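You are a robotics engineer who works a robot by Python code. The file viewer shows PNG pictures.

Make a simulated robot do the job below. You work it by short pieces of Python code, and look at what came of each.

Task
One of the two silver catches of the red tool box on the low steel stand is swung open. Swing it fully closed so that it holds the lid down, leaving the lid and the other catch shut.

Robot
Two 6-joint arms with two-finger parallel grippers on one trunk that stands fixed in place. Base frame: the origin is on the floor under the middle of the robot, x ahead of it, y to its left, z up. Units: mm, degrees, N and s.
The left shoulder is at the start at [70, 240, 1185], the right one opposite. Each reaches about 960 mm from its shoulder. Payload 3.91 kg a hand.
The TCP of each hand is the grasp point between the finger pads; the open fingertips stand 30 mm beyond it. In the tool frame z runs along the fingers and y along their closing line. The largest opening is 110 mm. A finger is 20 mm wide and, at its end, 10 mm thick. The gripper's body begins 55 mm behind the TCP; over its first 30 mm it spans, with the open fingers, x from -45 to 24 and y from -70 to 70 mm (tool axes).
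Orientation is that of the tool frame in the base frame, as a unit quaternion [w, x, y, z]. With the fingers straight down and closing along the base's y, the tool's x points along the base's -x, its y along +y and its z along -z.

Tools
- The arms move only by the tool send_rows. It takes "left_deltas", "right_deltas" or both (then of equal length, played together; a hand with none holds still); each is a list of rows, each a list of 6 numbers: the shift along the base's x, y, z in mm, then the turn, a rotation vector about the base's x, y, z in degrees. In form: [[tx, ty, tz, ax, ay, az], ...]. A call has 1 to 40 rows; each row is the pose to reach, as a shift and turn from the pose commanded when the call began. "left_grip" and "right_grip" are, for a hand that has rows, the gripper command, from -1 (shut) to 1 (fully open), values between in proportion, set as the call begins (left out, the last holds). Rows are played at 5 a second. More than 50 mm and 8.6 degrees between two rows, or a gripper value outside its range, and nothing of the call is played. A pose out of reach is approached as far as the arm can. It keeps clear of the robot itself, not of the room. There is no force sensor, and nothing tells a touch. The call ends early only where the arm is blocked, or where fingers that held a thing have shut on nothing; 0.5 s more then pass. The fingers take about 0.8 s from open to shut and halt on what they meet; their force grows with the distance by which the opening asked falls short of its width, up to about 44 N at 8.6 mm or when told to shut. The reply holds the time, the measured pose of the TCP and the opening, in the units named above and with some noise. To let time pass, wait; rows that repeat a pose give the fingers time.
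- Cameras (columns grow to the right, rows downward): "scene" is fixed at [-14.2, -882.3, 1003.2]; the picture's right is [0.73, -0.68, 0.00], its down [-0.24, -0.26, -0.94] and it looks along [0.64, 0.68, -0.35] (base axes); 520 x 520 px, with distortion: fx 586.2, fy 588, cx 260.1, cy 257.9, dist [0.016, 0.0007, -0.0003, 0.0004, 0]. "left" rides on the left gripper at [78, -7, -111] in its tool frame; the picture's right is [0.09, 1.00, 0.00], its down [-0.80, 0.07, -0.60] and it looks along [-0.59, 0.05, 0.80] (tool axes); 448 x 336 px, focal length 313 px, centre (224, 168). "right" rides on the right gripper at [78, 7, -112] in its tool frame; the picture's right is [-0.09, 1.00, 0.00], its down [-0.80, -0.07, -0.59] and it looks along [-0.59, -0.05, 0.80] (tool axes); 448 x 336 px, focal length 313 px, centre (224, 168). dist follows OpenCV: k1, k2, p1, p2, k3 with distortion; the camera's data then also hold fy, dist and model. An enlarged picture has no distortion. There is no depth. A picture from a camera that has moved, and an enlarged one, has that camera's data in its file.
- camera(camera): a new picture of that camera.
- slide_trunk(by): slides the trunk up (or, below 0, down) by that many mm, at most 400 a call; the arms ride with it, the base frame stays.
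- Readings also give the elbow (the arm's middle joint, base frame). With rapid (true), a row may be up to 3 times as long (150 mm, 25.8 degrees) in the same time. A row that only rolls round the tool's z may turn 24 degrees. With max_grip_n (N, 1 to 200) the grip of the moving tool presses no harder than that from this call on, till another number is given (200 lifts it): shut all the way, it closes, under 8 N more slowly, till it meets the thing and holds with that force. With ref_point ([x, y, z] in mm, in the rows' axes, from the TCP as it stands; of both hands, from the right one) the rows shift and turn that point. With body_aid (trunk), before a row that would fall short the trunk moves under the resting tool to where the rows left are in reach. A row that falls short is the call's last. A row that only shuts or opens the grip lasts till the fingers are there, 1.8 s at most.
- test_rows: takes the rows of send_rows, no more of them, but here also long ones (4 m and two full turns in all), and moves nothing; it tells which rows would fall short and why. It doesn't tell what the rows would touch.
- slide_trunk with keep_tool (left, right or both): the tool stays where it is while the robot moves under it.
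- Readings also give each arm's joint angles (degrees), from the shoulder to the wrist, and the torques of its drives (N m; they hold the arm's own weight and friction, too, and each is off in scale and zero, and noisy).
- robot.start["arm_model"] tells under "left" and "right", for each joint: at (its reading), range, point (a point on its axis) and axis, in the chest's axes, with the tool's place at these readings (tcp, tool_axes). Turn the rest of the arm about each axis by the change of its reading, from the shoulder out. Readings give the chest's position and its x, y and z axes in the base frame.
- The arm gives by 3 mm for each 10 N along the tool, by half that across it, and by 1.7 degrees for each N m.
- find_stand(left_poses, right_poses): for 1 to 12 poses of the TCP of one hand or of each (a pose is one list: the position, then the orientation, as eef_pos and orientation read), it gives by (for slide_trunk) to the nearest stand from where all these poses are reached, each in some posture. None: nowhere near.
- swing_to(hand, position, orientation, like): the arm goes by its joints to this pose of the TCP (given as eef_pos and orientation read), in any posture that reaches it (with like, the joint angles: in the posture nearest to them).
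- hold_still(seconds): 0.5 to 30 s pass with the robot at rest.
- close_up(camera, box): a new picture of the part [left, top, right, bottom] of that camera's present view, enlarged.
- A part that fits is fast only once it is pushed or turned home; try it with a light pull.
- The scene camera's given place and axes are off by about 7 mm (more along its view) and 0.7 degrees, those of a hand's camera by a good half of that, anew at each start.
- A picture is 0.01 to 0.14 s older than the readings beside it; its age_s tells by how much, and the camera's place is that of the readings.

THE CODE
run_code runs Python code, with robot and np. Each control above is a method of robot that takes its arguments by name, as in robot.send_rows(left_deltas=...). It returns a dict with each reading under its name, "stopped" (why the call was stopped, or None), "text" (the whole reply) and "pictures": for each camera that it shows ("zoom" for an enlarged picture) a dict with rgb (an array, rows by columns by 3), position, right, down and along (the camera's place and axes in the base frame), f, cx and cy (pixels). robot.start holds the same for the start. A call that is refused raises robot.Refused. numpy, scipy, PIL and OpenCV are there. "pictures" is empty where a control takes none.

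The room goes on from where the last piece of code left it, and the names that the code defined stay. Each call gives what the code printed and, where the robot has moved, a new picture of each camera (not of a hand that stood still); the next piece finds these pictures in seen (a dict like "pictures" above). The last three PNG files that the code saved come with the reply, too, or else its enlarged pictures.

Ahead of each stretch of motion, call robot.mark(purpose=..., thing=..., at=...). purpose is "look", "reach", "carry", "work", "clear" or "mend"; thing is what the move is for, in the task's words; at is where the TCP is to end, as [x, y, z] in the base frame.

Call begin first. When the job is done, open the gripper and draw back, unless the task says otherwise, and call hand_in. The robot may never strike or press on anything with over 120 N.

Request:
begin()

```text
The code runs in /workdir/runs/start0.
t: 0.0
left_eef_pos: [475.1, 240.7, 713.6]
left_orientation: [-0.002, 0.0, 1.0, 0.001]
left_finger_gap: 110.0
left_joint angles: [6.3, 0.1, 0.0, 107.2, 0.1, -113.4, 0.0]
left_joint torques: [12.01, -0.1, -0.31, 9.12, 0.15, 0.04, -0.09]
left_elbow: [136.0, 238.6, 781.5]
right_eef_pos: [382.1, -494.8, 785.0]
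right_orientation: [0.0, 0.001, 1.0, 0.001]
right_finger_gap: 110.0
right_joint angles: [-16.1, 65.9, 0.0, 114.6, 61.6, -84.9, 22.5]
right_joint torques: [3.86, 17.28, -2.76, 3.38, -0.12, -0.02, 0.14]
right_elbow: [40.9, -616.4, 1016.8]
trunk travel left (down, up): [-680.0, 260.0]
chest position: [2.9, -1.2, 1184.1]
chest axes: [[1.0, 0.0002, -0.0018], [-0.0002, 1.0, 0.0014], [0.0018, -0.0014, 1.0]]
at 0 s; pictures: scene, right, left
```

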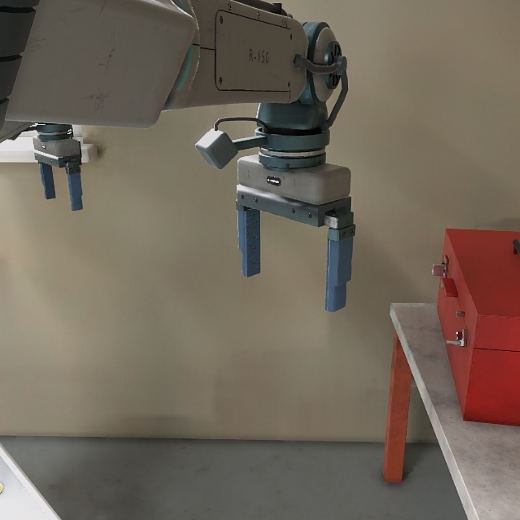

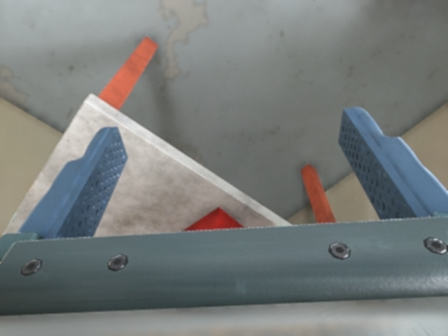

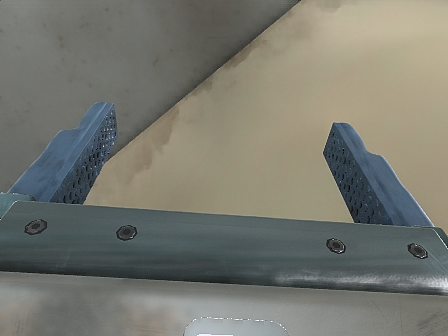

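```python
print(robot.start.keys())
print(robot.start['arm_model'])
for k,p in robot.start['pictures'].items():
    print(k,{a:b for a,b in p.items() if a!='rgb'})
z1=robot.close_up(camera='scene',box=[400,215,520,375])
z2=robot.close_up(camera='scene',box=[420,245,480,305])
z3=robot.close_up(camera='scene',box=[430,305,490,365])
```

```text
dict_keys(['stopped', 'text', 't', 'left_eef_pos', 'left_orientation', 'left_finger_gap', 'left_joint angles', 'left_joint torques', 'left_elbow', 'right_eef_pos', 'right_orientation', 'right_finger_gap', 'right_joint angles', 'right_joint torques', 'right_elbow', 'trunk travel left (down, up)', 'chest position', 'chest axes', 'pictures', 'arm_model'])
{'left': {'at': [6.27, 0.06, 0.0, 107.17, 0.08, -113.39, 0.03], 'range': [[-66.0, 170.0], [-23.0, 147.0], [0.0, 0.0], [2.0, 144.0], [-164.0, 164.0], [-115.0, 115.0], [-172.0, 172.0]], 'point': [[67.9, 167.4, 0.6], [67.9, 241.6, 0.5], [81.5, 241.6, -121.8], [133.3, 241.5, -404.8], [246.9, 241.5, -377.1], [471.3, 241.6, -279.3], [471.4, 241.5, -334.3]], 'axis': [[0.0, -1.0, 0.0014], [0.9938, 0.0001, 0.111], [0.0, 0.0, 0.0], [0.0001, -1.0, 0.0004], [-0.9168, -0.0002, -0.3994], [-0.0004, -1.0, 0.0016], [-0.0026, 0.0016, 1.0]], 'slides': [False, False, False, False, False, False, False], 'tcp': [471.8, 241.2, -469.3], 'tool_axes': [[-1.0, 0.0, -0.0026], [0.0, 1.0, -0.0016], [0.0026, -0.0016, -1.0]]}, 'right': {'at': [-16.06, 65.87, 0.0, 114.61, 61.64, -84.91, 22.47], 'range': [[-66.0, 170.0], [-23.0, 147.0], [0.0, 0.0], [2.0, 144.0], [-164.0, 164.0], [-115.0, 115.0], [-172.0, 172.0]], 'point': [[67.9, -164.2, 1.0], [67.9, -238.4, 1.1], [54.0, -350.7, -47.1], [41.0, -612.8, -165.0], [153.1, -585.6, -184.4], [378.5, -492.6, -205.7], [378.7, -492.7, -260.7]], 'axis': [[0.0, -1.0, 0.0014], [-0.9615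, 0.0004, 0.2749], [0.0, 0.0, 0.0], [0.2508, -0.4077, 0.878], [0.921, 0.3799, -0.0867], [0.3816, -0.9243, 0.0029], [0.003, -0.0019, -1.0]], 'slides': [False, False, False, False, False, False, False], 'tcp': [379.1, -493.0, -395.7], 'tool_axes': [[-1.0, 0.0006, -0.003], [0.0006, 1.0, -0.0019], [0.003, -0.0019, -1.0]]}}
scene {'position': array([ -14.2, -882.3, 1003.2]), 'right': array([ 0.7297, -0.6837,  0.    ]), 'down': array([-0.2394, -0.2555, -0.9367]), 'along': array([ 0.6404,  0.6835, -0.3501]), 'f': 586.2, 'cx': 260.1, 'cy': 257.9, 'fy': 588.0, 'dist': array([ 0.016 ,  0.0007, -0.0003,  0.0004,  0.    ]), 'model': 'radial', 'age_s': 0.101}
right {'position': array([ 303.7, -487.6,  896.6]), 'right': array([8.860e-02, 9.961e-01, 8.000e-04]), 'down': array([ 0.8022, -0.0718,  0.5926]), 'along': array([ 0.5903, -0.0519, -0.8055]), 'f': 313.3, 'cx': 224.0, 'cy': 168.0, 'age_s': 0.031}
left {'position': array([396.6, 231.3, 824.8]), 'right': array([-8.830e-02,  9.961e-01,  8.000e-04]), 'down': array([0.8021, 0.0707, 0.5931]), 'along': array([ 0.5907,  0.053 , -0.8052]), 'f': 313.3, 'cx': 224.0, 'cy': 168.0, 'age_s': 0.015}
at 0 s; pictures: 002_zoom.png, 003_zoom.png, 004_zoom.png
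```

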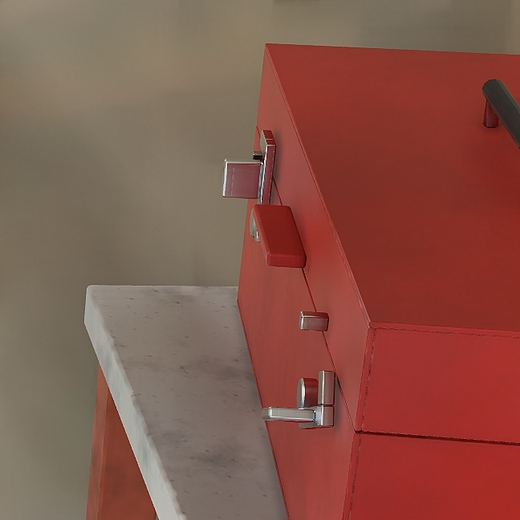

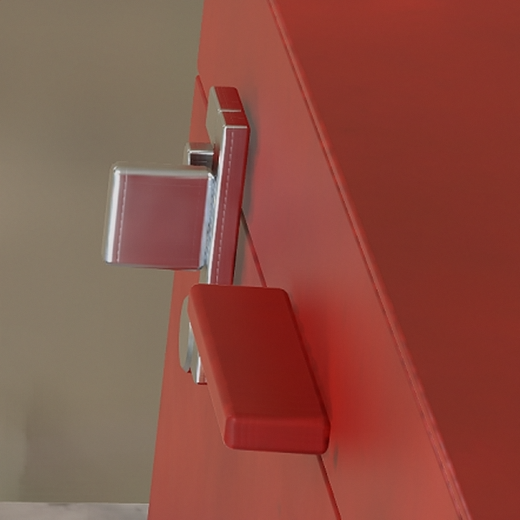

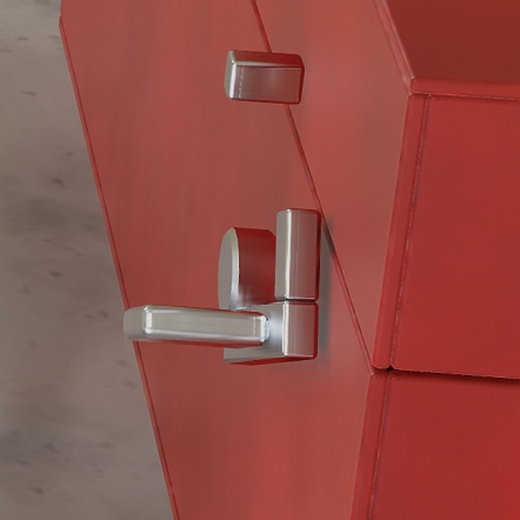

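```python
from PIL import Image
def ray(p,u,v):
    f=p['f']; fy=p.get('fy',f)
    x=(u-p['cx'])/f; y=(v-p['cy'])/fy
    if 'dist' in p and p['dist'] is not None:
        import cv2
        K=np.array([[f,0,p['cx']],[0,fy,p['cy']],[0,0,1]])
        x,y=cv2.undistortPoints(np.array([[[u,v]]],float),K,np.array(p['dist'],float))[0,0]
    d=np.array(p['along'])+x*np.array(p['right'])+y*np.array(p['down'])
    return np.array(p['position'],float),d/np.linalg.norm(d)
for z in (z1,z2,z3): print({a:b for a,b in z['pictures']['zoom'].items() if a!='rgb'})
z4=robot.close_up(camera='scene',box=[300,300,520,520])
z5=robot.close_up(camera='right',box=[60,70,300,250])
z6=robot.close_up(camera='scene',box=[410,330,520,440])
for z in (z4,z5,z6): print({a:b for a,b in z['pictures']['zoom'].items() if a!='rgb'}, z['pictures']['zoom']['rgb'].shape)
```

```text
{'position': array([ -14.2, -882.3, 1003.2]), 'right': array([ 0.7297, -0.6837,  0.    ]), 'down': array([-0.2394, -0.2555, -0.9367]), 'along': array([ 0.6404,  0.6835, -0.3501]), 'f': 1914.0, 'cx': -338.8, 'cy': 139.3, 'age_s': 0.101}
{'position': array([ -14.2, -882.3, 1003.2]), 'right': array([ 0.7297, -0.6837,  0.    ]), 'down': array([-0.2394, -0.2555, -0.9367]), 'along': array([ 0.6404,  0.6835, -0.3501]), 'f': 5102.3, 'cx': -1389.5, 'cy': 111.5, 'age_s': 0.101}
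{'position': array([ -14.2, -882.3, 1003.2]), 'right': array([ 0.7297, -0.6837,  0.    ]), 'down': array([-0.2394, -0.2555, -0.9367]), 'along': array([ 0.6404,  0.6835, -0.3501]), 'f': 5102.3, 'cx': -1475.7, 'cy': -407.8, 'age_s': 0.101}
{'position': array([ -14.2, -882.3, 1003.2]), 'right': array([ 0.7297, -0.6837,  0.    ]), 'down': array([-0.2394, -0.2555, -0.9367]), 'along': array([ 0.6404,  0.6835, -0.3501]), 'f': 1390.4, 'cx': -94.2, 'cy': -98.8, 'age_s': 0.101} (520, 520, 3)
{'position': array([ 303.7, -487.6,  896.6]), 'right': array([8.860e-02, 9.961e-01, 8.000e-04]), 'down': array([ 0.8022, -0.0718,  0.5926]), 'along': array([ 0.5903, -0.0519, -0.8055]), 'f': 584.8, 'cx': 306.1, 'cy': 182.9, 'age_s': 0.031} (336, 448, 3)
{'position': array([ -14.2, -882.3, 1003.2]), 'right': array([ 0.7297, -0.6837,  0.    ]), 'down': array([-0.2394, -0.2555, -0.9367]), 'along': array([ 0.6404,  0.6835, -0.3501]), 'f': 2785.9, 'cx': -710.7, 'cy': -340.7, 'age_s': 0.101} (520, 520, 3)
at 0 s; pictures: 005_zoom.png, 006_zoom.png, 007_zoom.png
```

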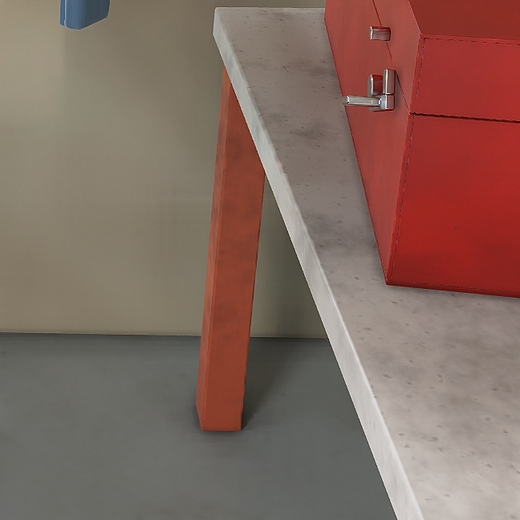

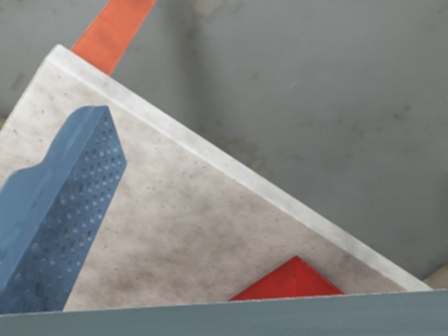

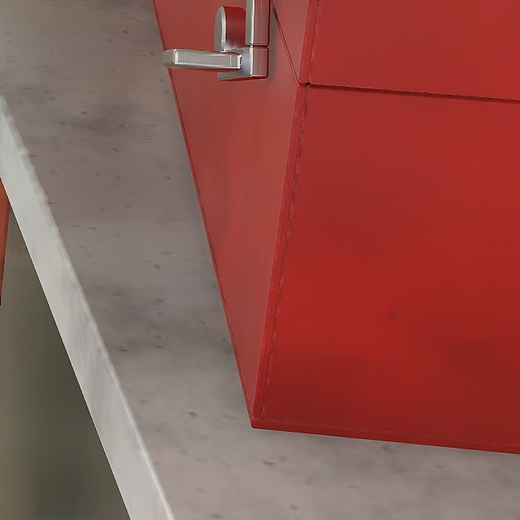

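```python
P=lambda z:z['pictures']['zoom']
def tri(rs):
    A=np.zeros((3,3));b=np.zeros(3)
    for o,d in rs:
        M=np.eye(3)-np.outer(d,d);A+=M;b+=M@o
    x=np.linalg.solve(A,b)
    return x,[round(float(np.linalg.norm(np.cross(x-o,d))),1) for o,d in rs]
def hit(r,p0,n):
    o,d=r;n=np.array(n,float);return o+d*((np.array(p0)-o)@n)/(d@n)
np.set_printoptions(precision=1,suppress=True)
c,e=tri([ray(P(z6),252,428),ray(P(z5),297,256)]);print(c,e)
zt=c[2]
H=lambda r,z:hit(r,[0,0,z],[0,0,1])
print('table edge scene',H(ray(P(z4),216,8),zt),H(ray(P(z4),423,519),zt))
print('table edge right',H(ray(P(z5),49,56),zt),H(ray(P(z5),411,291),zt))
cf=H(ray(P(z1),238,303),zt);print('far bottom corner',cf)
u=cf-c;L=np.linalg.norm(u);u/=L;print(L,np.degrees(np.arctan2(u[1],u[0])))
s=H(ray(P(z6),519,453),zt)-c;print(np.degrees(np.arctan2(s[1],s[0])))
n=np.array([-u[1],u[0],0])
def loc(x):return np.array([(x-c)@u,(x-c)@n,x[2]])
for name,r in dict(topnear=ray(P(z1),370,323),topfar=ray(P(z1),266,43),seamnear=ray(P(z1),356,431),seamfar=ray(P(z2),197,75),pinbase=ray(P(z3),303,78)).items():
    x=hit(r,c,n);print(name,x,loc(x))
print('leg foot',H(ray(P(z4),220,432),0))
```

```text
[ 735.6 -537.   445.2] [5.2, 5.2]
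table edge scene [1023.3 -206.3  445.2] [ 572.3 -652.5  445.2]
table edge right [ 485.9 -716.7  445.2] [ 793.1 -414.   445.2]
far bottom corner [1075.  -291.4  445.2]
418.9853211906724 35.892660568283105
-48.164819767844904
topnear [ 726.2 -543.8  636.2] [-11.6   0.  636.2]
topfar [1083.7 -285.1  626.5] [429.8   0.  626.5]
seamnear [ 723.7 -545.7  584.6] [-14.7   0.  584.6]
seamfar [1084.1 -284.8  569.2] [430.2  -0.  569.2]
pinbase [ 804.4 -487.2  590.8] [ 85.   -0.  590.8]
leg foot [ 997.8 -270.7    0. ]
at 0 s; pictures: none, as the robot has not moved
```

```python
z7=robot.close_up(camera='scene',box=[410,220,510,320])
z8=robot.close_up(camera='scene',box=[420,290,520,390])
z9=robot.close_up(camera='right',box=[170,180,270,255])
```

```text
at 0 s; pictures: 008_zoom.png, 009_zoom.png, 010_zoom.png
```

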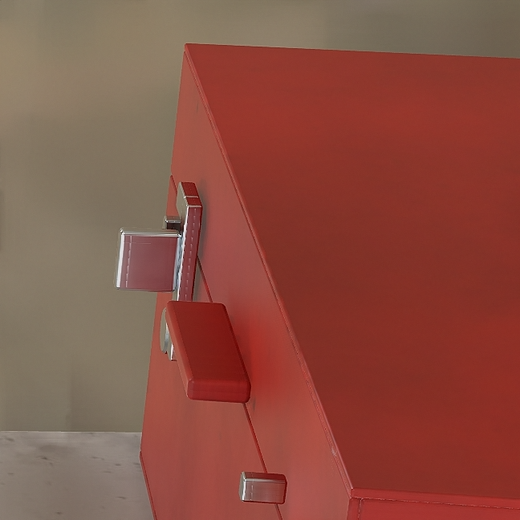

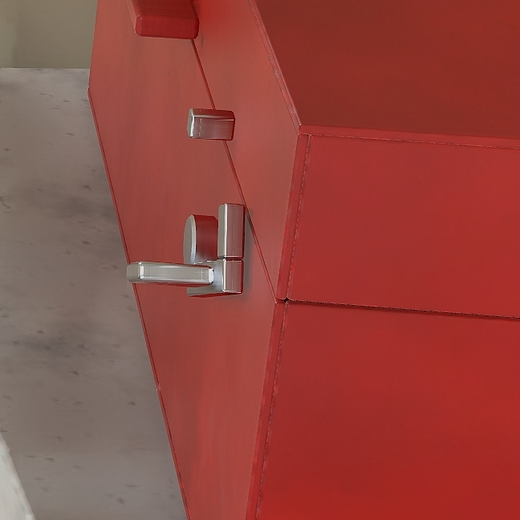

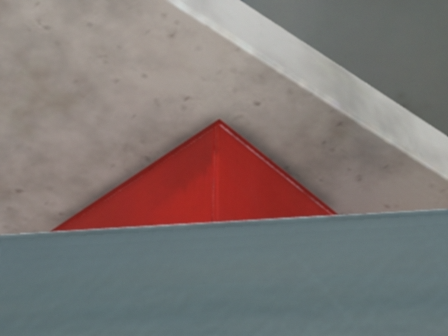

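```python
from scipy.optimize import least_squares
from scipy.spatial.transform import Rotation as Rot
def proj(p,X,dr=np.zeros(3),dp=np.zeros(3)):
    M=np.array([p['right'],p['down'],p['along']])
    q=M@(np.array(X)-p['position'])
    q=Rot.from_rotvec(np.radians(dr)).apply(q-dp)
    return np.array([p['cx']+p['f']*q[0]/q[2],p['cy']+p['f']*q[1]/q[2]])
def linedist(p,A,B,uv,dr,dp):
    a=proj(p,A,dr,dp);b=proj(p,B,dr,dp);d=(b-a)/np.linalg.norm(b-a);w=np.array(uv)-a
    return d[0]*w[1]-d[1]*w[0]
Z=np.array([0,0,1.])
def res(x):
    c=x[:3];th=np.radians(x[3]);L,h1,h2=x[4:7];sr,sp,rr,rp=x[7:10],x[10:13],x[13:16],x[16:19];tn,tth=x[19:21]
    u=np.array([np.cos(th),np.sin(th),0]);n=np.array([-u[1],u[0],0])
    r=[]
    for z,X,uv in [(z6,c,(252,428)),(z8,c+h1*Z,(276,301)),(z8,c+h2*Z,(299,126)),(z7,c+L*u,(140,455)),(z7,c+L*u+h1*Z,(171,175)),(z7,c+L*u+h2*Z,(185,43))]:
        r+=list((proj(P(z),X,sr,sp)-uv)/1.5)
    r.append(linedist(P(z6),c,c-100*n,(519,453),sr,sp)/1.5)
    r.append(linedist(P(z8),c+h1*Z,c+h1*Z-100*n,(519,318),sr,sp)/1.5)
    r.append(linedist(P(z7),c+h2*Z+L*u,c+h2*Z+L*u-100*n,(519,58),sr,sp)/1.5)
    r+=list((proj(P(z9),c,rr,rp)-(219,119))/2)
    r.append(linedist(P(z9),c,c+100*u,(338,214),rr,rp)/2)
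    r.append(linedist(P(z9),c,c-100*n,(52,230),rr,rp)/2)
    tu=np.array([np.cos(np.radians(tth)),np.sin(np.radians(tth)),0]);t0=c+tn*n
    for uv in [(216,8),(423,519)]: r.append(linedist(P(z4),t0,t0+100*tu,uv,sr,sp)/2)
    for uv in [(49,56),(411,291)]: r.append(linedist(P(z5),t0,t0+100*tu,uv,rr,rp)/2)
    r+=list(sr/0.5)+list(sp/5)+list(rr/0.3)+list(rp/3)
    return np.array(r)
x0=np.r_[c,40,420,135,185,np.zeros(12),50,44]
so=least_squares(res,x0);print(so.x,so.cost);print(so.fun)
print(np.sqrt(np.diag(np.linalg.inv(so.jac.T@so.jac))))
x=so.x;c=x[:3];th=np.radians(x[3]);u=np.array([np.cos(th),np.sin(th),0]);n=np.array([-u[1],u[0],0])
def rayc(p,uu,v,dr,dp):
    M=np.array([p['right'],p['down'],p['along']])
    q=np.array([(uu-p['cx'])/p['f'],(v-p['cy'])/p['f'],1])
    d=M.T@Rot.from_rotvec(np.radians(dr)).inv().apply(q)
    return p['position']+M.T@dp,d/np.linalg.norm(d)
sr,sp=x[7:10],x[10:13]
pb=hit(rayc(P(z3),303,78,sr,sp),c,n);print('pin base',pb,loc(pb))
for nm,uv in dict(pintip=(228,76),pivotcap=(228,270)).items():
    X=hit(rayc(P(z3),*uv,sr,sp),pb,u);print(nm,X,loc(X))
for nm,uv in dict(tabtip=(135,322),tabbase=(268,328)).items():
    X=hit(rayc(P(z3),*uv,sr,sp),pb-50*u,u);print(nm,X,loc(X))
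```

```text
[ 726.5 -535.2  447.8   36.7  406.8  126.   180.7    0.1    0.3   -0.5
   -3.1    1.6    0.     0.     0.     0.1   -0.5    1.1    0.2   38.8
   44.8] 4.129538077048037
[ 0.4 -0.5 -0.1 -0.   0.2 -0.5  0.4  0.7 -0.2 -1.4 -0.4  0.5  0.  -1.
 -0.2  0.5 -0.2 -0.2 -0.3  0.   0.6 -0.8 -0.3  0.1  0.6 -0.9 -0.6  0.3
  0.   0.1  0.1  0.3 -0.2  0.4  0.1]
[13.4  4.  12.7  0.3  7.1  2.4  3.3  0.2  0.3  0.2  4.3  4.5  5.   0.3
  0.3  0.3  3.   2.8  3.   1.2  0.4]
pin base [ 799.1 -481.1  585. ] [ 90.4  -0.  585. ]
pintip [ 791.2 -470.5  584.4] [ 90.4  13.2 584.4]
pivotcap [ 793.6 -473.8  544.5] [ 90.4   9.1 544.5]
tabtip [ 739.4 -484.8  558.4] [ 40.4  32.7 558.4]
tabbase [ 753.  -503.   559.2] [ 40.4  10.  559.2]
at 0 s; pictures: none, as the robot has not moved
```

```python
def quat(Rm):
    q=Rot.from_matrix(Rm).as_quat();return [float(q[3]),float(q[0]),float(q[1]),float(q[2])]
def mat(q):return Rot.from_quat([q[1],q[2],q[3],q[0]]).as_matrix()
def toolR(a):
    a=np.radians(a);xx=-u*np.cos(a)+Z*np.sin(a);zz=-n
    return np.c_[xx,np.cross(zz,xx),zz]
W=lambda a,b,z:np.array([c[0],c[1],0])+a*u+b*n+z*Z
poses=[list(W(58,130,548))+quat(toolR(0)),list(W(58,45,548))+quat(toolR(0)),list(W(68,45,568))+quat(toolR(45)),list(W(90,45,580))+quat(toolR(90)),list(W(90,150,580))+quat(toolR(90))]
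poses=[[float(v) for v in p] for p in poses]
print(robot.find_stand(right_poses=poses)['text'])
am=robot.start['arm_model']['right']
def fk(q,dz=0,full=False):
    Rm=np.eye(3);t=np.zeros(3);pts=[]
    for i in range(7):
        ax=np.array(am['axis'][i]);p=np.array(am['point'][i]);pts.append(Rm@p+t)
        if np.linalg.norm(ax)<.5:continue
        Ri=Rot.from_rotvec(ax/np.linalg.norm(ax)*np.radians(q[i]-am['at'][i])).as_matrix()
        t=t+Rm@(p-Ri@p);Rm=Rm@Ri
    C=np.array(robot.start['chest axes']).T;cp=np.array(robot.start['chest position'])+[0,0,dz]
    pos=C@(Rm@am['tcp']+t)+cp;RR=C@Rm@np.array(am['tool_axes']).T
    if full:return pos,RR,[C@p+cp for p in pts]
    return pos,RR
idx=[0,1,3,4,5,6];rg=np.array(am['range'])[idx]
def ik(pos,RR,q0,dz):
    def f(v):
        q=np.zeros(7);q[idx]=v;p,r=fk(q,dz)
        return np.r_[p-pos,300*Rot.from_matrix(r@RR.T).as_rotvec()]
    s=least_squares(f,np.clip(np.array(q0)[idx],rg[:,0]+.01,rg[:,1]-.01),bounds=(rg[:,0],rg[:,1]))
    q=np.zeros(7);q[idx]=s.x;return q,np.linalg.norm(s.fun)
for dz in (-150,-200,-250,-300,-350):
    q=np.array(am['at']);print(dz)
    for p in poses:
        q,e=ik(np.array(p[:3]),mat(p[3:]),q,dz);pts=fk(q,dz,True)[2];print('  ',q,round(e,1),'elbow',pts[3],'wrist',pts[5])
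```

```text
by: -400.0
-150
   [  21.4    0.4    0.    53.6 -100.6  -54.5   18.5] 0.0 elbow [ 239.1 -242.4  660.3] wrist [ 581.7 -244.   548. ]
   [  32.7    5.8    0.    34.8 -103.4  -51.9   28.7] 0.0 elbow [ 308.2 -281.1  702.4] wrist [ 632.5 -312.1  548. ]
   [  32.4    5.4    0.    38.9 -100.6  -51.4  -21.1] 0.0 elbow [ 306.5 -278.4  700.9] wrist [ 640.5 -306.2  568. ]
   [  35.4    4.3    0.    36.1 -101.4  -52.1  -66.3] 0.0 elbow [ 323.7 -270.3  712.9] wrist [ 658.1 -293.   580. ]
   [ 22.3  -2.8   0.   57.4 -99.8 -55.5 -77.6] 0.0 elbow [ 244.7 -219.3  663.5] wrist [ 595.4 -208.8  580. ]
-200
   [ 19.4   0.4   0.   64.8 -94.  -53.3   7.3] 0.0 elbow [ 225.6 -242.7  604.6] wrist [ 581.7 -244.   548. ]
   [ 28.7   6.3   0.   49.9 -93.8 -50.1  14.6] 0.0 elbow [ 284.2 -284.8  637. ] wrist [ 632.5 -312.1  548. ]
   [ 29.3   5.9   0.   52.4 -91.7 -50.1 -34.3] 0.0 elbow [ 287.8 -281.9  638.9] wrist [ 640.5 -306.2  568. ]
   [ 32.1   4.7   0.   49.9 -92.5 -50.7 -79.8] 0.0 elbow [ 304.8 -272.9  649.1] wrist [ 658.1 -293.   580. ]
   [ 21.   -3.1   0.   67.4 -94.  -54.5 -88.1] 0.0 elbow [ 236.1 -217.3  609.7] wrist [ 595.4 -208.8  580. ]
-250
   [ 18.7   0.5   0.   73.7 -87.7 -53.2  -3. ] 0.0 elbow [ 221.2 -243.   552.8] wrist [ 581.7 -244.   547.9]
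   [ 27.1   6.9   0.   60.5 -85.7 -49.9   2.9] 0.0 elbow [ 274.3 -288.8  581.6] wrist [ 632.5 -312.1  547.9]
   [ 28.2   6.4   0.   62.1 -84.  -50.3 -45.6] 0.0 elbow [ 281.  -285.4  585.1] wrist [ 640.5 -306.2  568. ]
   [ 31.    5.    0.   59.7 -85.  -50.8 -91. ] 0.0 elbow [ 298.3 -275.6  594.9] wrist [ 658.1 -293.   580. ]
   [ 20.9  -3.4   0.   75.5 -88.6 -54.4 -97.9] 0.0 elbow [ 235.4 -215.3  559.5] wrist [ 595.4 -208.8  580. ]
-300
   [ 19.1   0.5   0.   81.1 -82.  -53.9 -12.7] 0.0 elbow [ 223.8 -243.3  503.9] wrist [ 581.7 -244.   547.9]
   [ 26.9   7.5   0.   68.7 -78.6 -50.8  -7.5] 0.0 elbow [ 272.9 -292.7  531.4] wrist [ 632.5 -312.1  547.9]
   [ 28.4   6.9   0.   69.7 -77.2 -51.4 -55.6] 0.0 elbow [ 281.8 -288.9  536.1] wrist [ 640.5 -306.2  568. ]
   [  31.2    5.4    0.    67.3  -78.5  -51.7 -100.9] 0.0 elbow [ 299.5 -278.2  546. ] wrist [ 658.1 -293.   580. ]
   [  21.8   -3.7    0.    82.2  -83.5  -55.  -107.2] 0.0 elbow [ 241.2 -213.2  512.2] wrist [ 595.4 -208.8  580. ]
-350
   [ 20.4   0.6   0.   87.3 -76.7 -55.3 -21.7] 0.0 elbow [ 232.7 -243.6  457.5] wrist [ 581.7 -244.   547.9]
   [ 27.8   8.    0.   75.3 -72.3 -52.4 -16.8] 0.0 elbow [ 277.8 -296.7  484.9] wrist [ 632.5 -312.1  547.9]
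   [ 29.5   7.4   0.   75.9 -71.3 -53.1 -64.5] 0.0 elbow [ 288.6 -292.4  490.8] wrist [ 640.5 -306.2  567.9]
   [  32.4    5.8    0.    73.3  -72.8  -53.3 -109.8] 0.0 elbow [ 306.5 -280.7  501.2] wrist [ 658.1 -293.   580. ]
   [  23.6   -4.     0.    87.7  -78.8  -56.3 -115.9] 0.0 elbow [ 252.7 -211.2  467.8] wrist [ 595.4 -208.8  580. ]
at 0 s; pictures: scene
```

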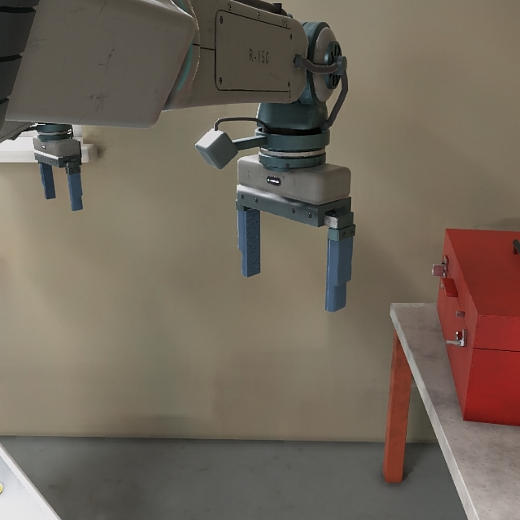

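```python
za=robot.close_up(camera='scene',box=[0,105,120,225])
zb=robot.close_up(camera='scene',box=[0,400,120,520])
R0=mat(robot.start['right_orientation']);p0=np.array(robot.start['right_eef_pos'])
def row(p,Rm,p0,R0):return [float(v) for v in np.r_[np.array(p)-p0,np.degrees(Rot.from_matrix(Rm@R0.T).as_rotvec())]]
print(robot.test_rows(right_deltas=[row(p[:3],mat(p[3:]),p0,R0) for p in poses[:1]])['text'])
for i in range(5):print(i,robot.find_stand(right_poses=[poses[i]])['text'])
print(robot.find_stand(right_poses=poses[:4])['text'])
```

```text
right hand would fall short: row 1 (row 1: the arm is stretched; short by 32.0 mm and 8.0 degrees; the last pose is in reach with the trunk moved by -150.0 mm; with body_aid the robot looks for a place from which the rows are in reach)
0 by: -300.0
1 by: -400.0
2 by: -400.0
3 by: -500.0
4 by: -300.0
by: -400.0
at 0 s; pictures: scene, 013_zoom.png, 014_zoom.png
```

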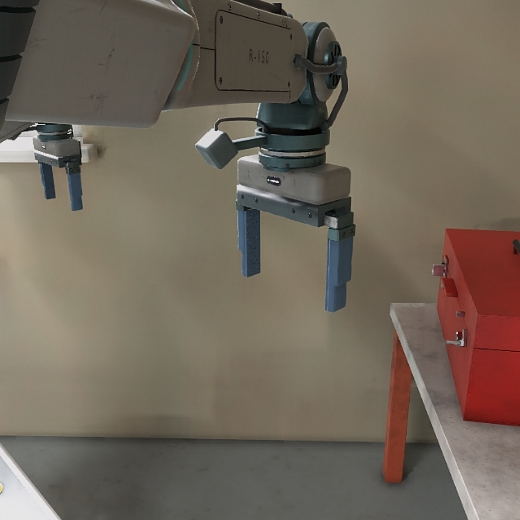

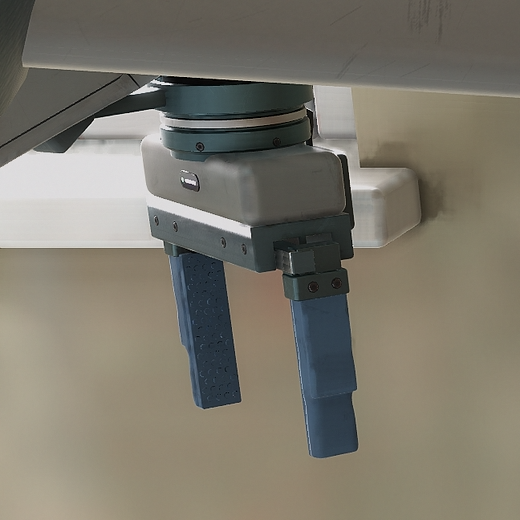

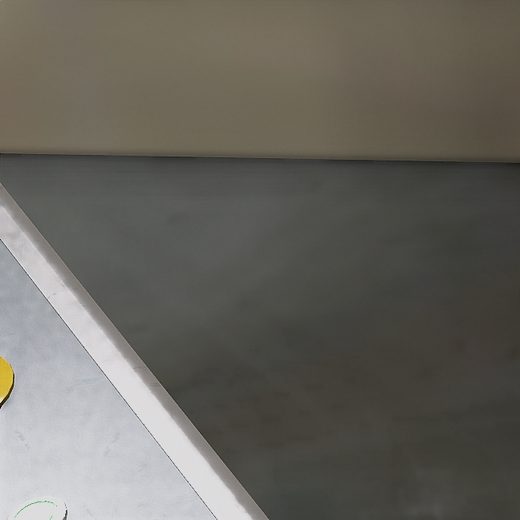

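```python
S=robot.start['pictures']['scene'];Lc=robot.start['pictures']['left']
a=H(ray(Lc,302,0),0);b=H(ray(Lc,108,158),0);print('wall by left cam',a,b)
a2=H(rayc(P(zb),0,153,sr,sp),0);b2=H(rayc(P(z4),195,337,sr,sp),0);print('wall by scene',a2,b2)
d=(b-a)/np.linalg.norm(b-a);wn=np.array([d[1],-d[0],0]);print(wn*100,(a2-a)@wn,(b2-a)@wn)
lp=np.array(robot.start['left_eef_pos']);print('left tcp to wall',(lp-a)@wn)
e1=hit(rayc(P(za),421,222,sr,sp),a,wn);e2=hit(rayc(P(za),384,248,sr,sp),e1,d);print(e1,e2,(e2-a)@wn,(lp-e1)@d)
e3=hit(rayc(P(za),384,248,sr,sp),e1,Z);print(e3,(e3-a)@wn)
zc=robot.close_up(camera='scene',box=[160,0,380,220])
print(proj(P(zc),fk(am['at'],0,True)[2][5],sr,sp),P(zc)['f']/((fk(am['at'],0,True)[2][5]-S['position'])@S['along']))
```

```text
wall by left cam [498.4 424.5   0. ] [994.7 -86.9   0. ]
wall by scene [364.9 575.2   0. ] [1086. -158.    0.]
[-71.8 -69.6   0. ] -9.091571846699665 -16.036351354628486
left tcp to wall 144.72849215657786
[603.3 316.4 758.4] [560.8 275.3 756.8] 59.142114871737895 -34.89434101098683
[557.3 268.1 758.4] 66.65384535304577
[307.3 156.5] 2.6247872708005704
at 0 s; pictures: 023_zoom.png
```

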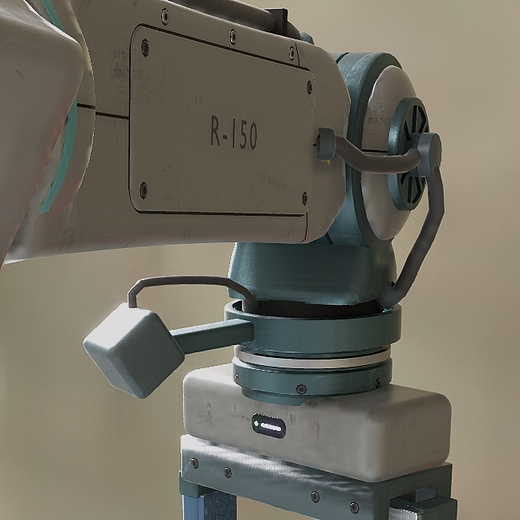

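```python
pa=W(58,115,548);Ra=toolR(0)
def path(p0,R0,p1,R1,N):
    rv=Rot.from_matrix(R1@R0.T).as_rotvec();out=[]
    for i in range(1,N+1):
        s=i/N;s=s*s*(3-2*s)
        out.append((p0+(p1-p0)*s,Rot.from_rotvec(rv*s).as_matrix()@R0))
    return out
q=np.array(am['at']);ok=True
for p,Rm in path(p0+[0,0,-250],R0,pa,Ra,20):
    q,e=ik(p,Rm,q,-250);pts=fk(q,-250,True)[2];print(q,round(e,1),pts[3],pts[5]);ok&=e<1
if ok:
    robot.mark(purpose='reach',thing='open silver catch of the red tool box',at=[float(v) for v in pa])
    r=robot.slide_trunk(by=-250);print(r['text'])
    p1=np.array(r['right_eef_pos']);R1=mat(r['right_orientation'])
    rows=[row(p,Rm,p1,R1) for p,Rm in path(p1,R1,pa,Ra,20)]
    t=robot.test_rows(right_deltas=rows);print(t['text'])
    if 'short' not in t['text'] and r['stopped'] is None:
        r=robot.send_rows(right_deltas=rows,right_grip=0.3);print(r['text'])
```

```text
[-15.   64.4   0.  114.2  60.2 -86.3  21.7] 0.0 [  44.2 -609.2  758.3] [ 383.7 -492.4  725.1]
[-12.8  61.4   0.  114.4  56.4 -89.6  20.6] 0.0 [  46.8 -599.4  738.7] [ 388.4 -484.7  725.2]
[ -9.7  56.9   0.  114.6  50.4 -94.1  18.5] 0.0 [  52.7 -583.1  710.8] [ 395.6 -472.5  724.9]
[ -6.3  51.5   0.  114.7  42.5 -98.9  15. ] 0.0 [  62.6 -560.4  678.8] [ 405.  -456.6  723.8]
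[  -3.    45.4    0.   114.6   32.7 -103.    10. ] 0.0 [  76.  -531.6  646.3] [ 416.  -437.7  721.2]
[   0.1   39.     0.   114.1   21.3 -105.5    3.5] 0.0 [  91.6 -497.7  616.2] [ 428.2 -416.7  716.8]
[   2.8   32.6    0.   113.     9.1 -105.8   -3.7] 0.0 [ 107.6 -460.4  590.7] [ 441.4 -394.5  710. ]
[   5.    26.4    0.   111.3   -3.  -103.4  -10.6] 0.0 [ 122.6 -422.   570.7] [ 455.2 -372.   700.6]
[  6.8  20.8   0.  109.  -14.3 -98.8 -16.4] 0.0 [ 135.9 -385.1  556.5] [ 469.4 -350.1  688.8]
[  8.3  15.9   0.  106.1 -24.5 -92.7 -20.5] 0.0 [ 147.3 -351.9  547.4] [ 483.9 -329.7  674.7]
[  9.6  11.8   0.  102.6 -33.6 -85.7 -22.6] 0.0 [ 157.5 -323.7  542.4] [ 498.5 -311.5  658.8]
[ 10.9   8.6   0.   98.7 -41.9 -78.7 -23. ] 0.0 [ 167.1 -301.2  540.5] [ 513.1 -296.   641.7]
[ 12.2   6.2   0.   94.4 -49.8 -72.1 -21.9] 0.0 [ 176.7 -284.1  540.7] [ 527.4 -283.3  624.2]
[ 13.6   4.5   0.   89.9 -57.4 -66.3 -19.5] 0.0 [ 186.5 -271.9  542.2] [ 541.3 -273.5  607. ]
[ 15.1   3.4   0.   85.4 -64.7 -61.6 -16.2] 0.0 [ 196.7 -263.6  544.8] [ 554.3 -266.4  590.9]
[ 16.5   2.6   0.   81.2 -71.6 -58.  -12.4] 0.0 [ 206.6 -258.2  547.8] [ 566.  -261.6  576.6]
[ 17.9   2.2   0.   77.4 -77.7 -55.5  -8.5] 0.0 [ 215.8 -255.   551. ] [ 576.1 -258.7  564.7]
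[ 19.    1.9   0.   74.4 -82.6 -53.9  -5.3] 0.0 [ 223.3 -253.2  553.9] [ 583.9 -257.   555.6]
[ 19.8   1.8   0.   72.4 -85.9 -53.   -3. ] 0.0 [ 228.4 -252.3  555.9] [ 588.9 -256.2  549.9]
[ 20.1   1.7   0.   71.7 -87.  -52.8  -2.2] 0.0 [ 230.2 -252.   556.7] [ 590.7 -256.   547.9]
t: 3.5
left_eef_pos: [473.8, 239.9, 463.9]
left_orientation: [-0.002, 0.0, 1.0, 0.001]
left_finger_gap: 110.0
left_joint angles: [6.3, 0.0, 0.0, 107.3, 0.0, -113.6, 0.0]
left_joint torques: [11.78, 0.93, -0.42, 8.82, 0.17, 0.11, -0.11]
left_elbow: [134.2, 240.9, 530.5]
right_eef_pos: [381.9, -494.7, 536.5]
right_orientation: [-0.001, 0.001, 1.0, 0.002]
right_finger_gap: 110.0
right_joint angles: [-16.0, 66.0, 0.0, 114.7, 61.8, -85.0, 22.5]
right_joint torques: [3.9, 16.83, -2.5, 3.02, -0.25, -0.02, 0.12]
right_elbow: [40.7, -616.9, 768.4]
trunk travel left (down, up): [-430.0, 510.0]
chest position: [1.8, -0.7, 933.9]
chest axes: [[1.0, 0.0, -0.0018], [0.0, 1.0, 0.0013], [0.0018, -0.0013, 1.0]]
every row is in reach
t: 8.7
left_eef_pos: [473.5, 241.0, 463.6]
left_orientation: [-0.002, 0.0, 1.0, 0.001]
left_finger_gap: 110.0
left_joint angles: [6.3, 0.0, 0.0, 107.3, -0.1, -113.6, 0.0]
left_joint torques: [12.16, 0.22, -0.35, 9.35, 0.12, 0.02, -0.1]
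left_elbow: [134.2, 240.9, 530.5]
right_eef_pos: [703.8, -407.5, 547.5]
right_orientation: [-0.224, 0.225, -0.67, 0.671]
right_finger_gap: 72.0
right_joint angles: [19.8, 1.7, 0.0, 72.4, -87.2, -52.6, -2.4]
right_joint torques: [11.7, 1.48, -2.76, 7.61, -1.25, 0.05, 0.05]
right_elbow: [226.2, -252.0, 557.4]
right joints allow a turn about the tool's z of: [170.0, -170.0]
trunk travel left (down, up): [-430.0, 510.0]
chest position: [2.1, -0.1, 934.3]
chest axes: [[1.0, 0.0, -0.0025], [0.0, 1.0, 0.0001], [0.0025, -0.0001, 1.0]]
at 9 s; pictures: scene, right, left
```

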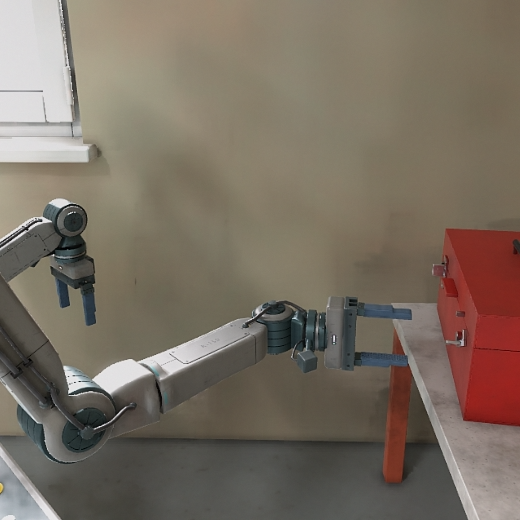

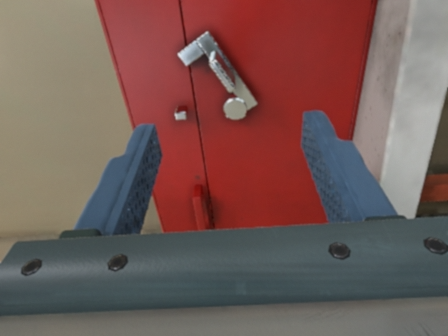

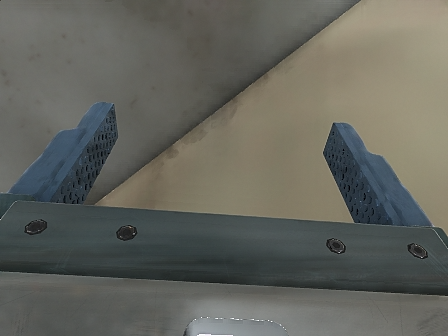

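```python
h1=robot.close_up(camera='right',box=[145,20,291,130])
h2=robot.close_up(camera='right',box=[170,25,260,93])
s1=robot.close_up(camera='scene',box=[380,285,480,385])
rA=r;RA=seen['right']
for z in (h1,h2,s1): print({a:b for a,b in z['pictures']['zoom'].items() if a!='rgb'})
```

```text
{'position': array([ 573.8, -365.6,  540.5]), 'right': array([ 0.1,  0. , -1. ]), 'down': array([0.3, 1. , 0.1]), 'along': array([ 1. , -0.3,  0.1]), 'f': 956.9, 'cx': 242.3, 'cy': 452.1, 'age_s': 0.019}
{'position': array([ 573.8, -365.6,  540.5]), 'right': array([ 0.1,  0. , -1. ]), 'down': array([0.3, 1. , 0.1]), 'along': array([ 1. , -0.3,  0.1]), 'f': 1548.0, 'cx': 268.5, 'cy': 706.6, 'age_s': 0.019}
{'position': array([ -14.2, -882.3, 1003.2]), 'right': array([ 0.7, -0.7,  0. ]), 'down': array([-0.2, -0.3, -0.9]), 'along': array([ 0.6,  0.7, -0.4]), 'f': 3060.5, 'cx': -625.2, 'cy': -140.8, 'age_s': 0.056}
at 9 s; pictures: 028_zoom.png, 029_zoom.png, 030_zoom.png
```

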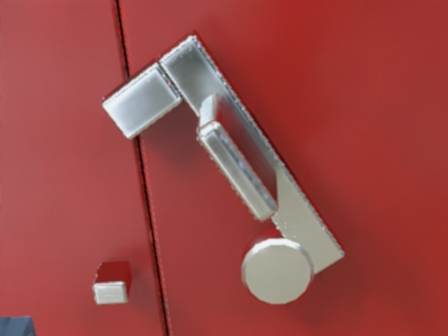

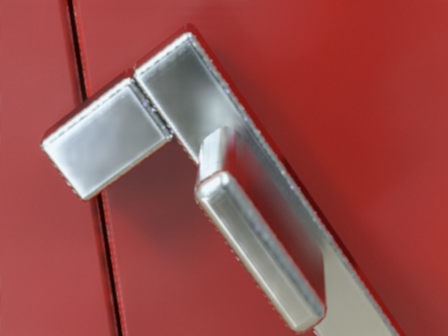

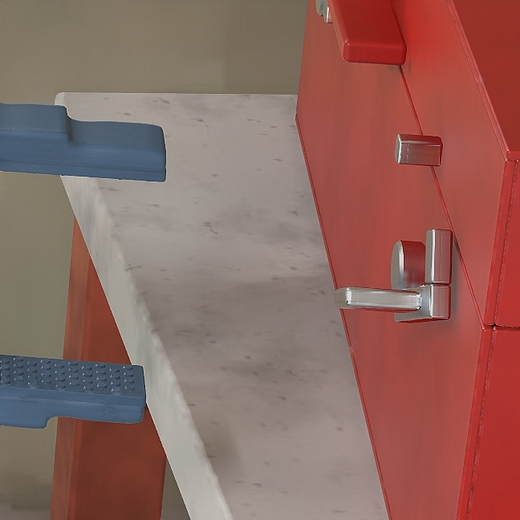

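```python
h3=robot.close_up(camera='right',box=[105,110,185,170])
h4=robot.close_up(camera='right',box=[280,100,360,160])
s2=robot.close_up(camera='scene',box=[360,300,435,375])
```

```text
at 9 s; pictures: 031_zoom.png, 032_zoom.png, 033_zoom.png
```

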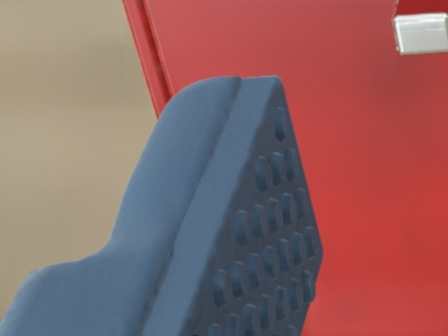

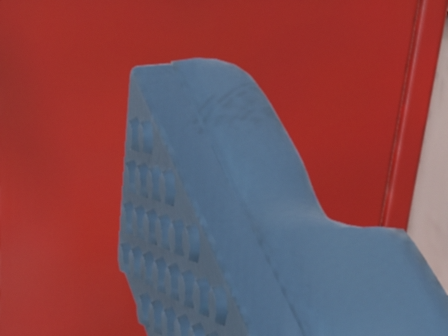

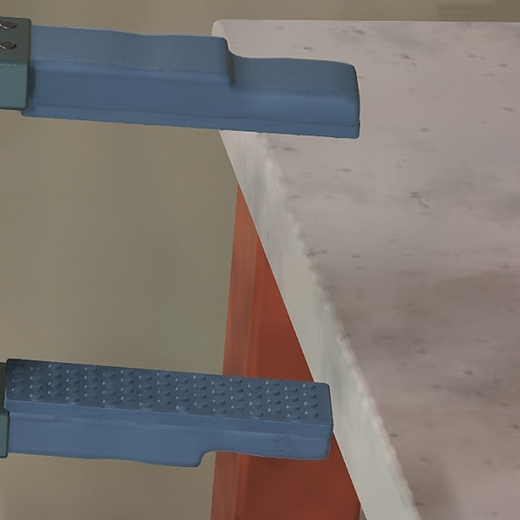

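```python
h5=robot.close_up(camera='right',box=[80,0,400,240])
s3=robot.close_up(camera='scene',box=[436,306,480,350])
h6=robot.close_up(camera='right',box=[165,65,265,140])
```

```text
at 9 s; pictures: 034_zoom.png, 035_zoom.png, 036_zoom.png
```

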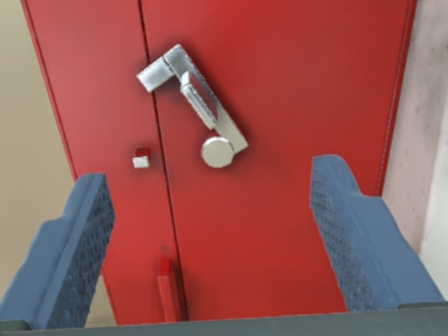

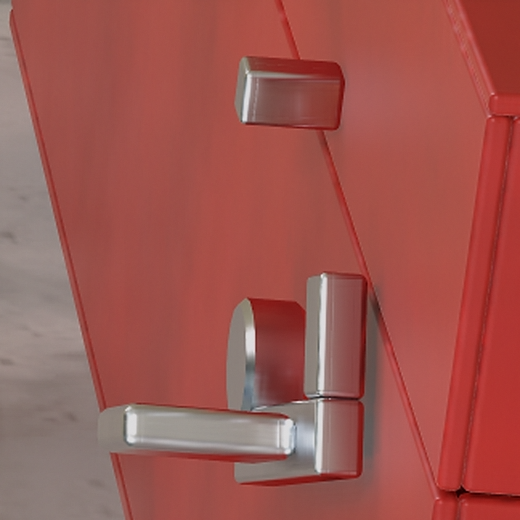

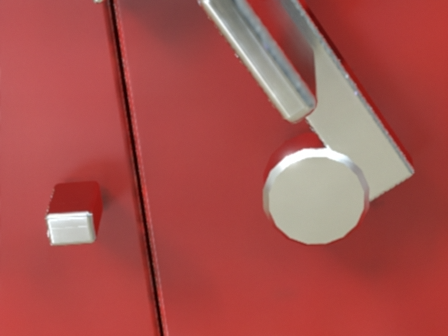

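```python
pA=np.array(rA['right_eef_pos']);RmA=mat(rA['right_orientation']);g=rA['right_finger_gap']/2
feat=dict(pin=[(h6,(70,228)),(s3,(241,90))],piv=[(h6,(315,199)),(s3,(236,360))],tabo=[(h2,(210,180)),(s3,(124,426))],tabi=[(h2,(310,327)),(s3,(99,430))],
 oc=[(h2,(189,30)),(s3,(316,477))],bo=[(h2,(41,146)),(s3,(322,273))],bi=[(h2,(83,200)),(s3,(307,278))],heel=[(h6,(414,173)),(s3,(235,483))])
names=list(feat)
def res2(y):
    x=y[:21];r=list(res(x))
    c=x[:3];th=np.radians(x[3]);L,hh1,hh2=x[4:7];sr,sp,rr,rp=x[7:10],x[10:13],x[13:16],x[16:19]
    u=np.array([np.cos(th),np.sin(th),0])
    e_r,e_p=y[21:24],y[24:27];r+=list(e_r/0.15)+list(e_p/0.6);rr=rr+e_r;rp=rp+e_p
    dg,dw,dl=y[27:30];r+=[dg/1,dw/1,dl/0.7]
    F=lambda sx,sy:pA+RmA@[sx*(10+dw),sy*(g+dg),30+dl]
    for z,X,uv in [(h3,F(1,-1),(279,75)),(h3,F(-1,-1),(323,253)),(h4,F(1,1),(131,67)),(h4,F(-1,1),(118,262))]: r+=list((proj(P(z),X,rr,rp)-uv)/4)
    for z,X,uv in [(s2,F(1,-1),(359,138)),(s2,F(1,1),(332,424)),(s2,F(-1,1),(329,383))]: r+=list((proj(P(z),X,sr,sp)-uv)/3)
    for hh,uvs in [(hh1,[(139,0),(187,320)]),(hh2,[(20,0),(117,324)]),(0,[(417,0),(381,195)])]:
        for uv in uvs:r.append(linedist(P(h5),c+hh*Z,c+hh*Z+200*u,uv,rr,rp)/1.5)
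    for i,k in enumerate(names):
        X=y[30+3*i:33+3*i];(za_,a),(zb_,b)=feat[k]
        r+=list((proj(P(za_),X,rr,rp)-a)/3)+list((proj(P(zb_),X,sr,sp)-b)/4)
    return np.array(r)
y0=np.r_[so.x,np.zeros(9),np.concatenate([tri([ray(P(z),*uv) for z,uv in feat[k]])[0] for k in names])]
s_=least_squares(res2,y0);y=s_.x;print(y[:30],s_.cost);print(s_.fun)
sd=np.sqrt(np.diag(np.linalg.inv(s_.jac.T@s_.jac)));print(sd)
c=y[:3];th=np.radians(y[3]);u=np.array([np.cos(th),np.sin(th),0]);n=np.array([-u[1],u[0],0])
sr,sp=y[7:10],y[10:13];rr,rp=y[13:16]+y[21:24],y[16:19]+y[24:27]
X={k:y[30+3*i:33+3*i] for i,k in enumerate(names)}
for k in names:print(k,X[k],loc(X[k]))
ang=lambda d:np.degrees(np.arctan2(d[2],-d@u))
a0=ang(X['oc']-X['heel']);print(a0,ang(X['tabo']-X['tabi']),ang(X['pin']-X['piv']))
Rh=toolR(a0)
for k in names:print(k,Rh.T@(X[k]-X['piv']))
```

```text
[ 717.5 -538.4  450.2   36.8  400.4  124.8  178.7    0.2    0.3   -0.5
   -3.7    3.4    1.3   -0.     0.3    0.2   -1.9   -3.2   -0.2   38.3
   44.8   -0.    -0.     0.     0.1   -0.2   -0.     0.8   -0.2   -0.3] 8.564445634756012
[ 0.2 -0.6 -0.1 -0.2  0.2 -0.2  0.3  0.9 -0.1 -1.6 -0.3  0.4  0.1 -0.9
 -0.2  0.3 -0.2 -0.2 -0.4 -0.   0.7 -1.  -0.4  0.3  0.6 -0.9 -0.7  0.7
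  0.3 -0.1  0.9  0.5 -0.6 -1.1 -0.1 -0.2 -0.1  0.1  0.1 -0.3 -0.   0.8
 -0.2 -0.4 -0.  -0.2  0.1  0.7 -0.2  0.2 -0.2 -0.9 -0.   0.2  0.4  0.5
 -0.3 -0.   0.2  0.6  0.  -0.6 -0.   0.1 -0.   0.   0.   0.1 -0.4  0.3
  0.1  0.5 -0.2  0.1  0.   0.3  0.2 -0.1 -0.  -0.3  0.4 -0.3 -0.1 -0.6
 -0.   0.   0.   0.   0.1 -0.  -0.  -0.1  0.1 -0.1 -0.  -0.2]
[1.1 0.9 0.8 0.2 3.7 0.7 1.  0.2 0.2 0.1 3.3 2.9 4.6 0.1 0.2 0.2 0.9 1.
 1.3 0.9 0.3 0.1 0.1 0.1 0.6 0.6 0.6 0.3 0.2 0.6 1.  0.7 0.5 1.  0.7 0.5
 0.8 0.7 0.4 0.9 0.7 0.4 0.8 0.8 0.5 0.9 0.8 0.5 0.9 0.8 0.5 1.  0.7 0.5]
pin [ 781.8 -474.3  585.3] [ 89.9  12.8 585.3]
piv [ 783.9 -477.2  544.7] [ 89.8   9.2 544.7]
tabo [ 736.8 -486.7  556.4] [ 46.4  29.9 556.4]
tabi [ 752.9 -474.7  545.2] [ 66.5  29.8 545.2]
oc [ 739.7 -511.9  558.4] [ 33.7   7.9 558.4]
bo [ 750.4 -504.1  580.4] [ 46.9   7.7 580.4]
bi [ 756.3 -499.3  575.8] [ 54.5   8.1 575.8]
heel [ 782.2 -480.   527.8] [ 86.9   8.  527.8]
29.854674483576314 29.011999629314104 90.09696572826867
pin [ 20.2 -35.3  -3.6]
piv [0. 0. 0.]
tabo [ 43.5  11.5 -20.6]
tabi [ 20.5  11.1 -20.6]
oc [55.5 16.1  1.4]
bo [55.  -9.6  1.5]
bi [46.1 -9.4  1.2]
heel [-5.8 16.1  1.2]
at 9 s; pictures: none, as the robot has not moved
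```

```python
pv=loc(X['piv'])
def gp(a,nn):
    Rm=toolR(a);return W(pv[0],nn,pv[2])+Rm@[32,11.3,0],Rm
a0=29.5
pg,Rg=gp(a0,47)
D=pg-pA;Dn=(D@n)*n;Dl=D-Dn;rv=Rot.from_matrix(Rg@RmA.T).as_rotvec()
sm=lambda s:(lambda t:t*t*(3-2*t))(min(1,max(0,s)))
N=11;rows=[]
for i in range(1,N+1):
    a=sm(i/7);b=sm(i/N)
    rows.append([float(v) for v in np.r_[Dl*a+Dn*b,np.degrees(rv)*a]])
robot.mark(purpose='reach',thing='open silver catch of the red tool box',at=[float(v) for v in pg])
r=robot.send_rows(right_deltas=rows,right_grip=-0.5);print(r['text']);print(pg)
rB=r
k1=robot.close_up(camera='right',box=[160,60,306,170])
k2=robot.close_up(camera='scene',box=[420,300,485,365])
```

```text
t: 11.1
left_eef_pos: [473.5, 240.9, 463.7]
left_orientation: [-0.002, 0.0, 1.0, 0.001]
left_finger_gap: 110.0
left_joint angles: [6.3, 0.0, 0.0, 107.3, -0.1, -113.6, 0.0]
left_joint torques: [11.99, 0.08, -0.32, 9.32, 0.13, 0.01, -0.08]
left_elbow: [134.2, 240.9, 530.5]
right_eef_pos: [733.6, -467.2, 551.4]
right_orientation: [-0.044, 0.386, -0.59, 0.708]
right_finger_gap: 27.2
right_joint angles: [24.9, 7.4, 0.0, 64.6, -84.0, -50.1, -28.7]
right_joint torques: [13.81, 3.75, -2.86, 7.36, -1.13, 0.02, 0.15]
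right_elbow: [260.1, -291.8, 575.1]
right joints allow a turn about the tool's z of: [200.0, -140.0]
trunk travel left (down, up): [-430.0, 510.0]
chest position: [2.2, -0.3, 934.3]
chest axes: [[1.0, 0.0, -0.0027], [0.0, 1.0, 0.0004], [0.0027, -0.0004, 1.0]]
[ 734.5 -467.   550.6]
at 11 s; pictures: scene, right, 038_zoom.png, 039_zoom.png
```

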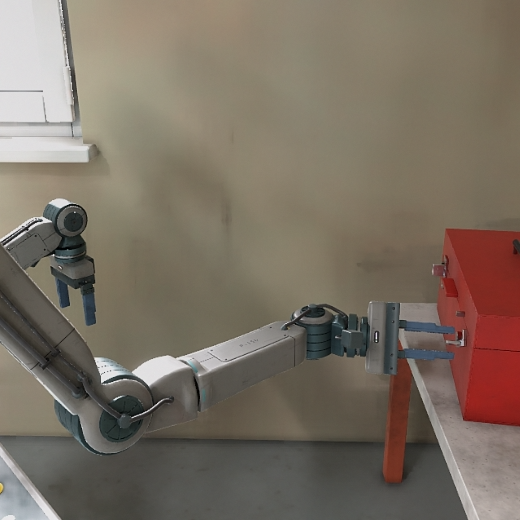

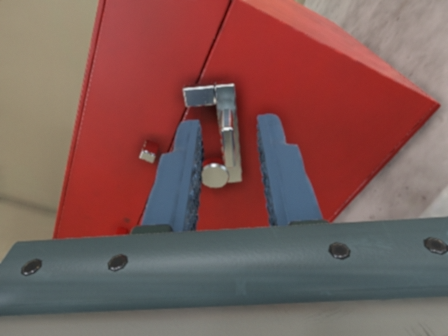

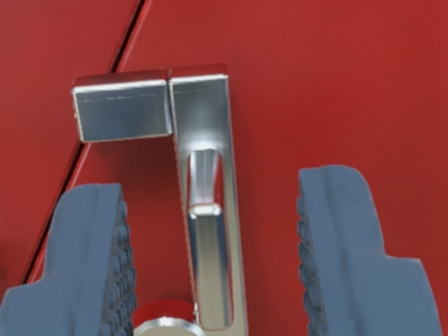

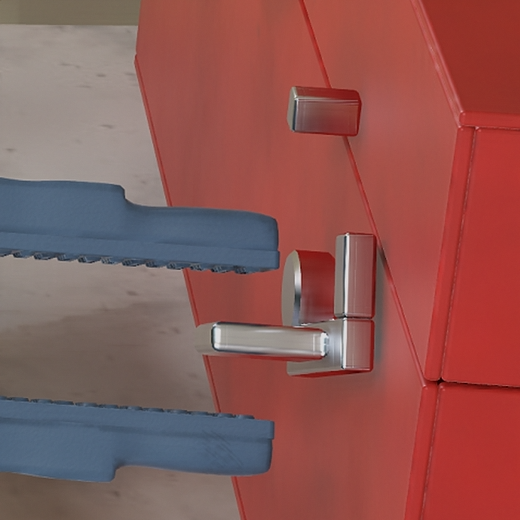

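```python
k3=robot.close_up(camera='right',box=[130,110,250,200])
pB=np.array(rB['right_eef_pos']);RmB=mat(rB['right_orientation'])
print(loc(pB),np.degrees(Rot.from_matrix(Rg.T@RmB).as_rotvec()))
for k in names:print(k,RmB.T@(X[k]-pB),proj(P(k1),X[k],rr,rp),proj(P(k3),X[k],rr,rp))
for sy in(-1,1):
    F=pB+RmB@[9.8,sy*14.4,29.7];print(loc(F),proj(P(k1),F,rr,rp),proj(P(k2),F,sr,sp))
```

```text
[ 55.5  47.4 551.4] [ 0.3  0.2 -0.1]
pin [-13.2 -46.3  34.7] [-38.  297.1] [ 64.2 176.4]
piv [-33.2 -10.9  38.1] [166.2 358.8] [313.9 251.8]
tabo [10.3  0.3 17.5] [204.4 212.5] [360.5  73. ]
tabi [-12.6   0.   17.5] [214.5 333.9] [372.9 221.4]
oc [22.3  4.9 39.5] [226.8  78.4] [387.9 -90.9]
bo [ 21.7 -20.7  39.8] [71.  94.1] [197.6 -71.7]
bi [ 12.8 -20.5  39.5] [ 81.  144.8] [209.7  -9.7]
heel [-39.    5.2  39.2] [249.5 372.7] [415.7 268.8]
[ 54.1  17.8 568.9] [114.8 185. ] [279.4 265.2]
[ 39.9  17.6 543.9] [291.9 171.4] [275.6 416.4]
at 11 s; pictures: 041_zoom.png
```

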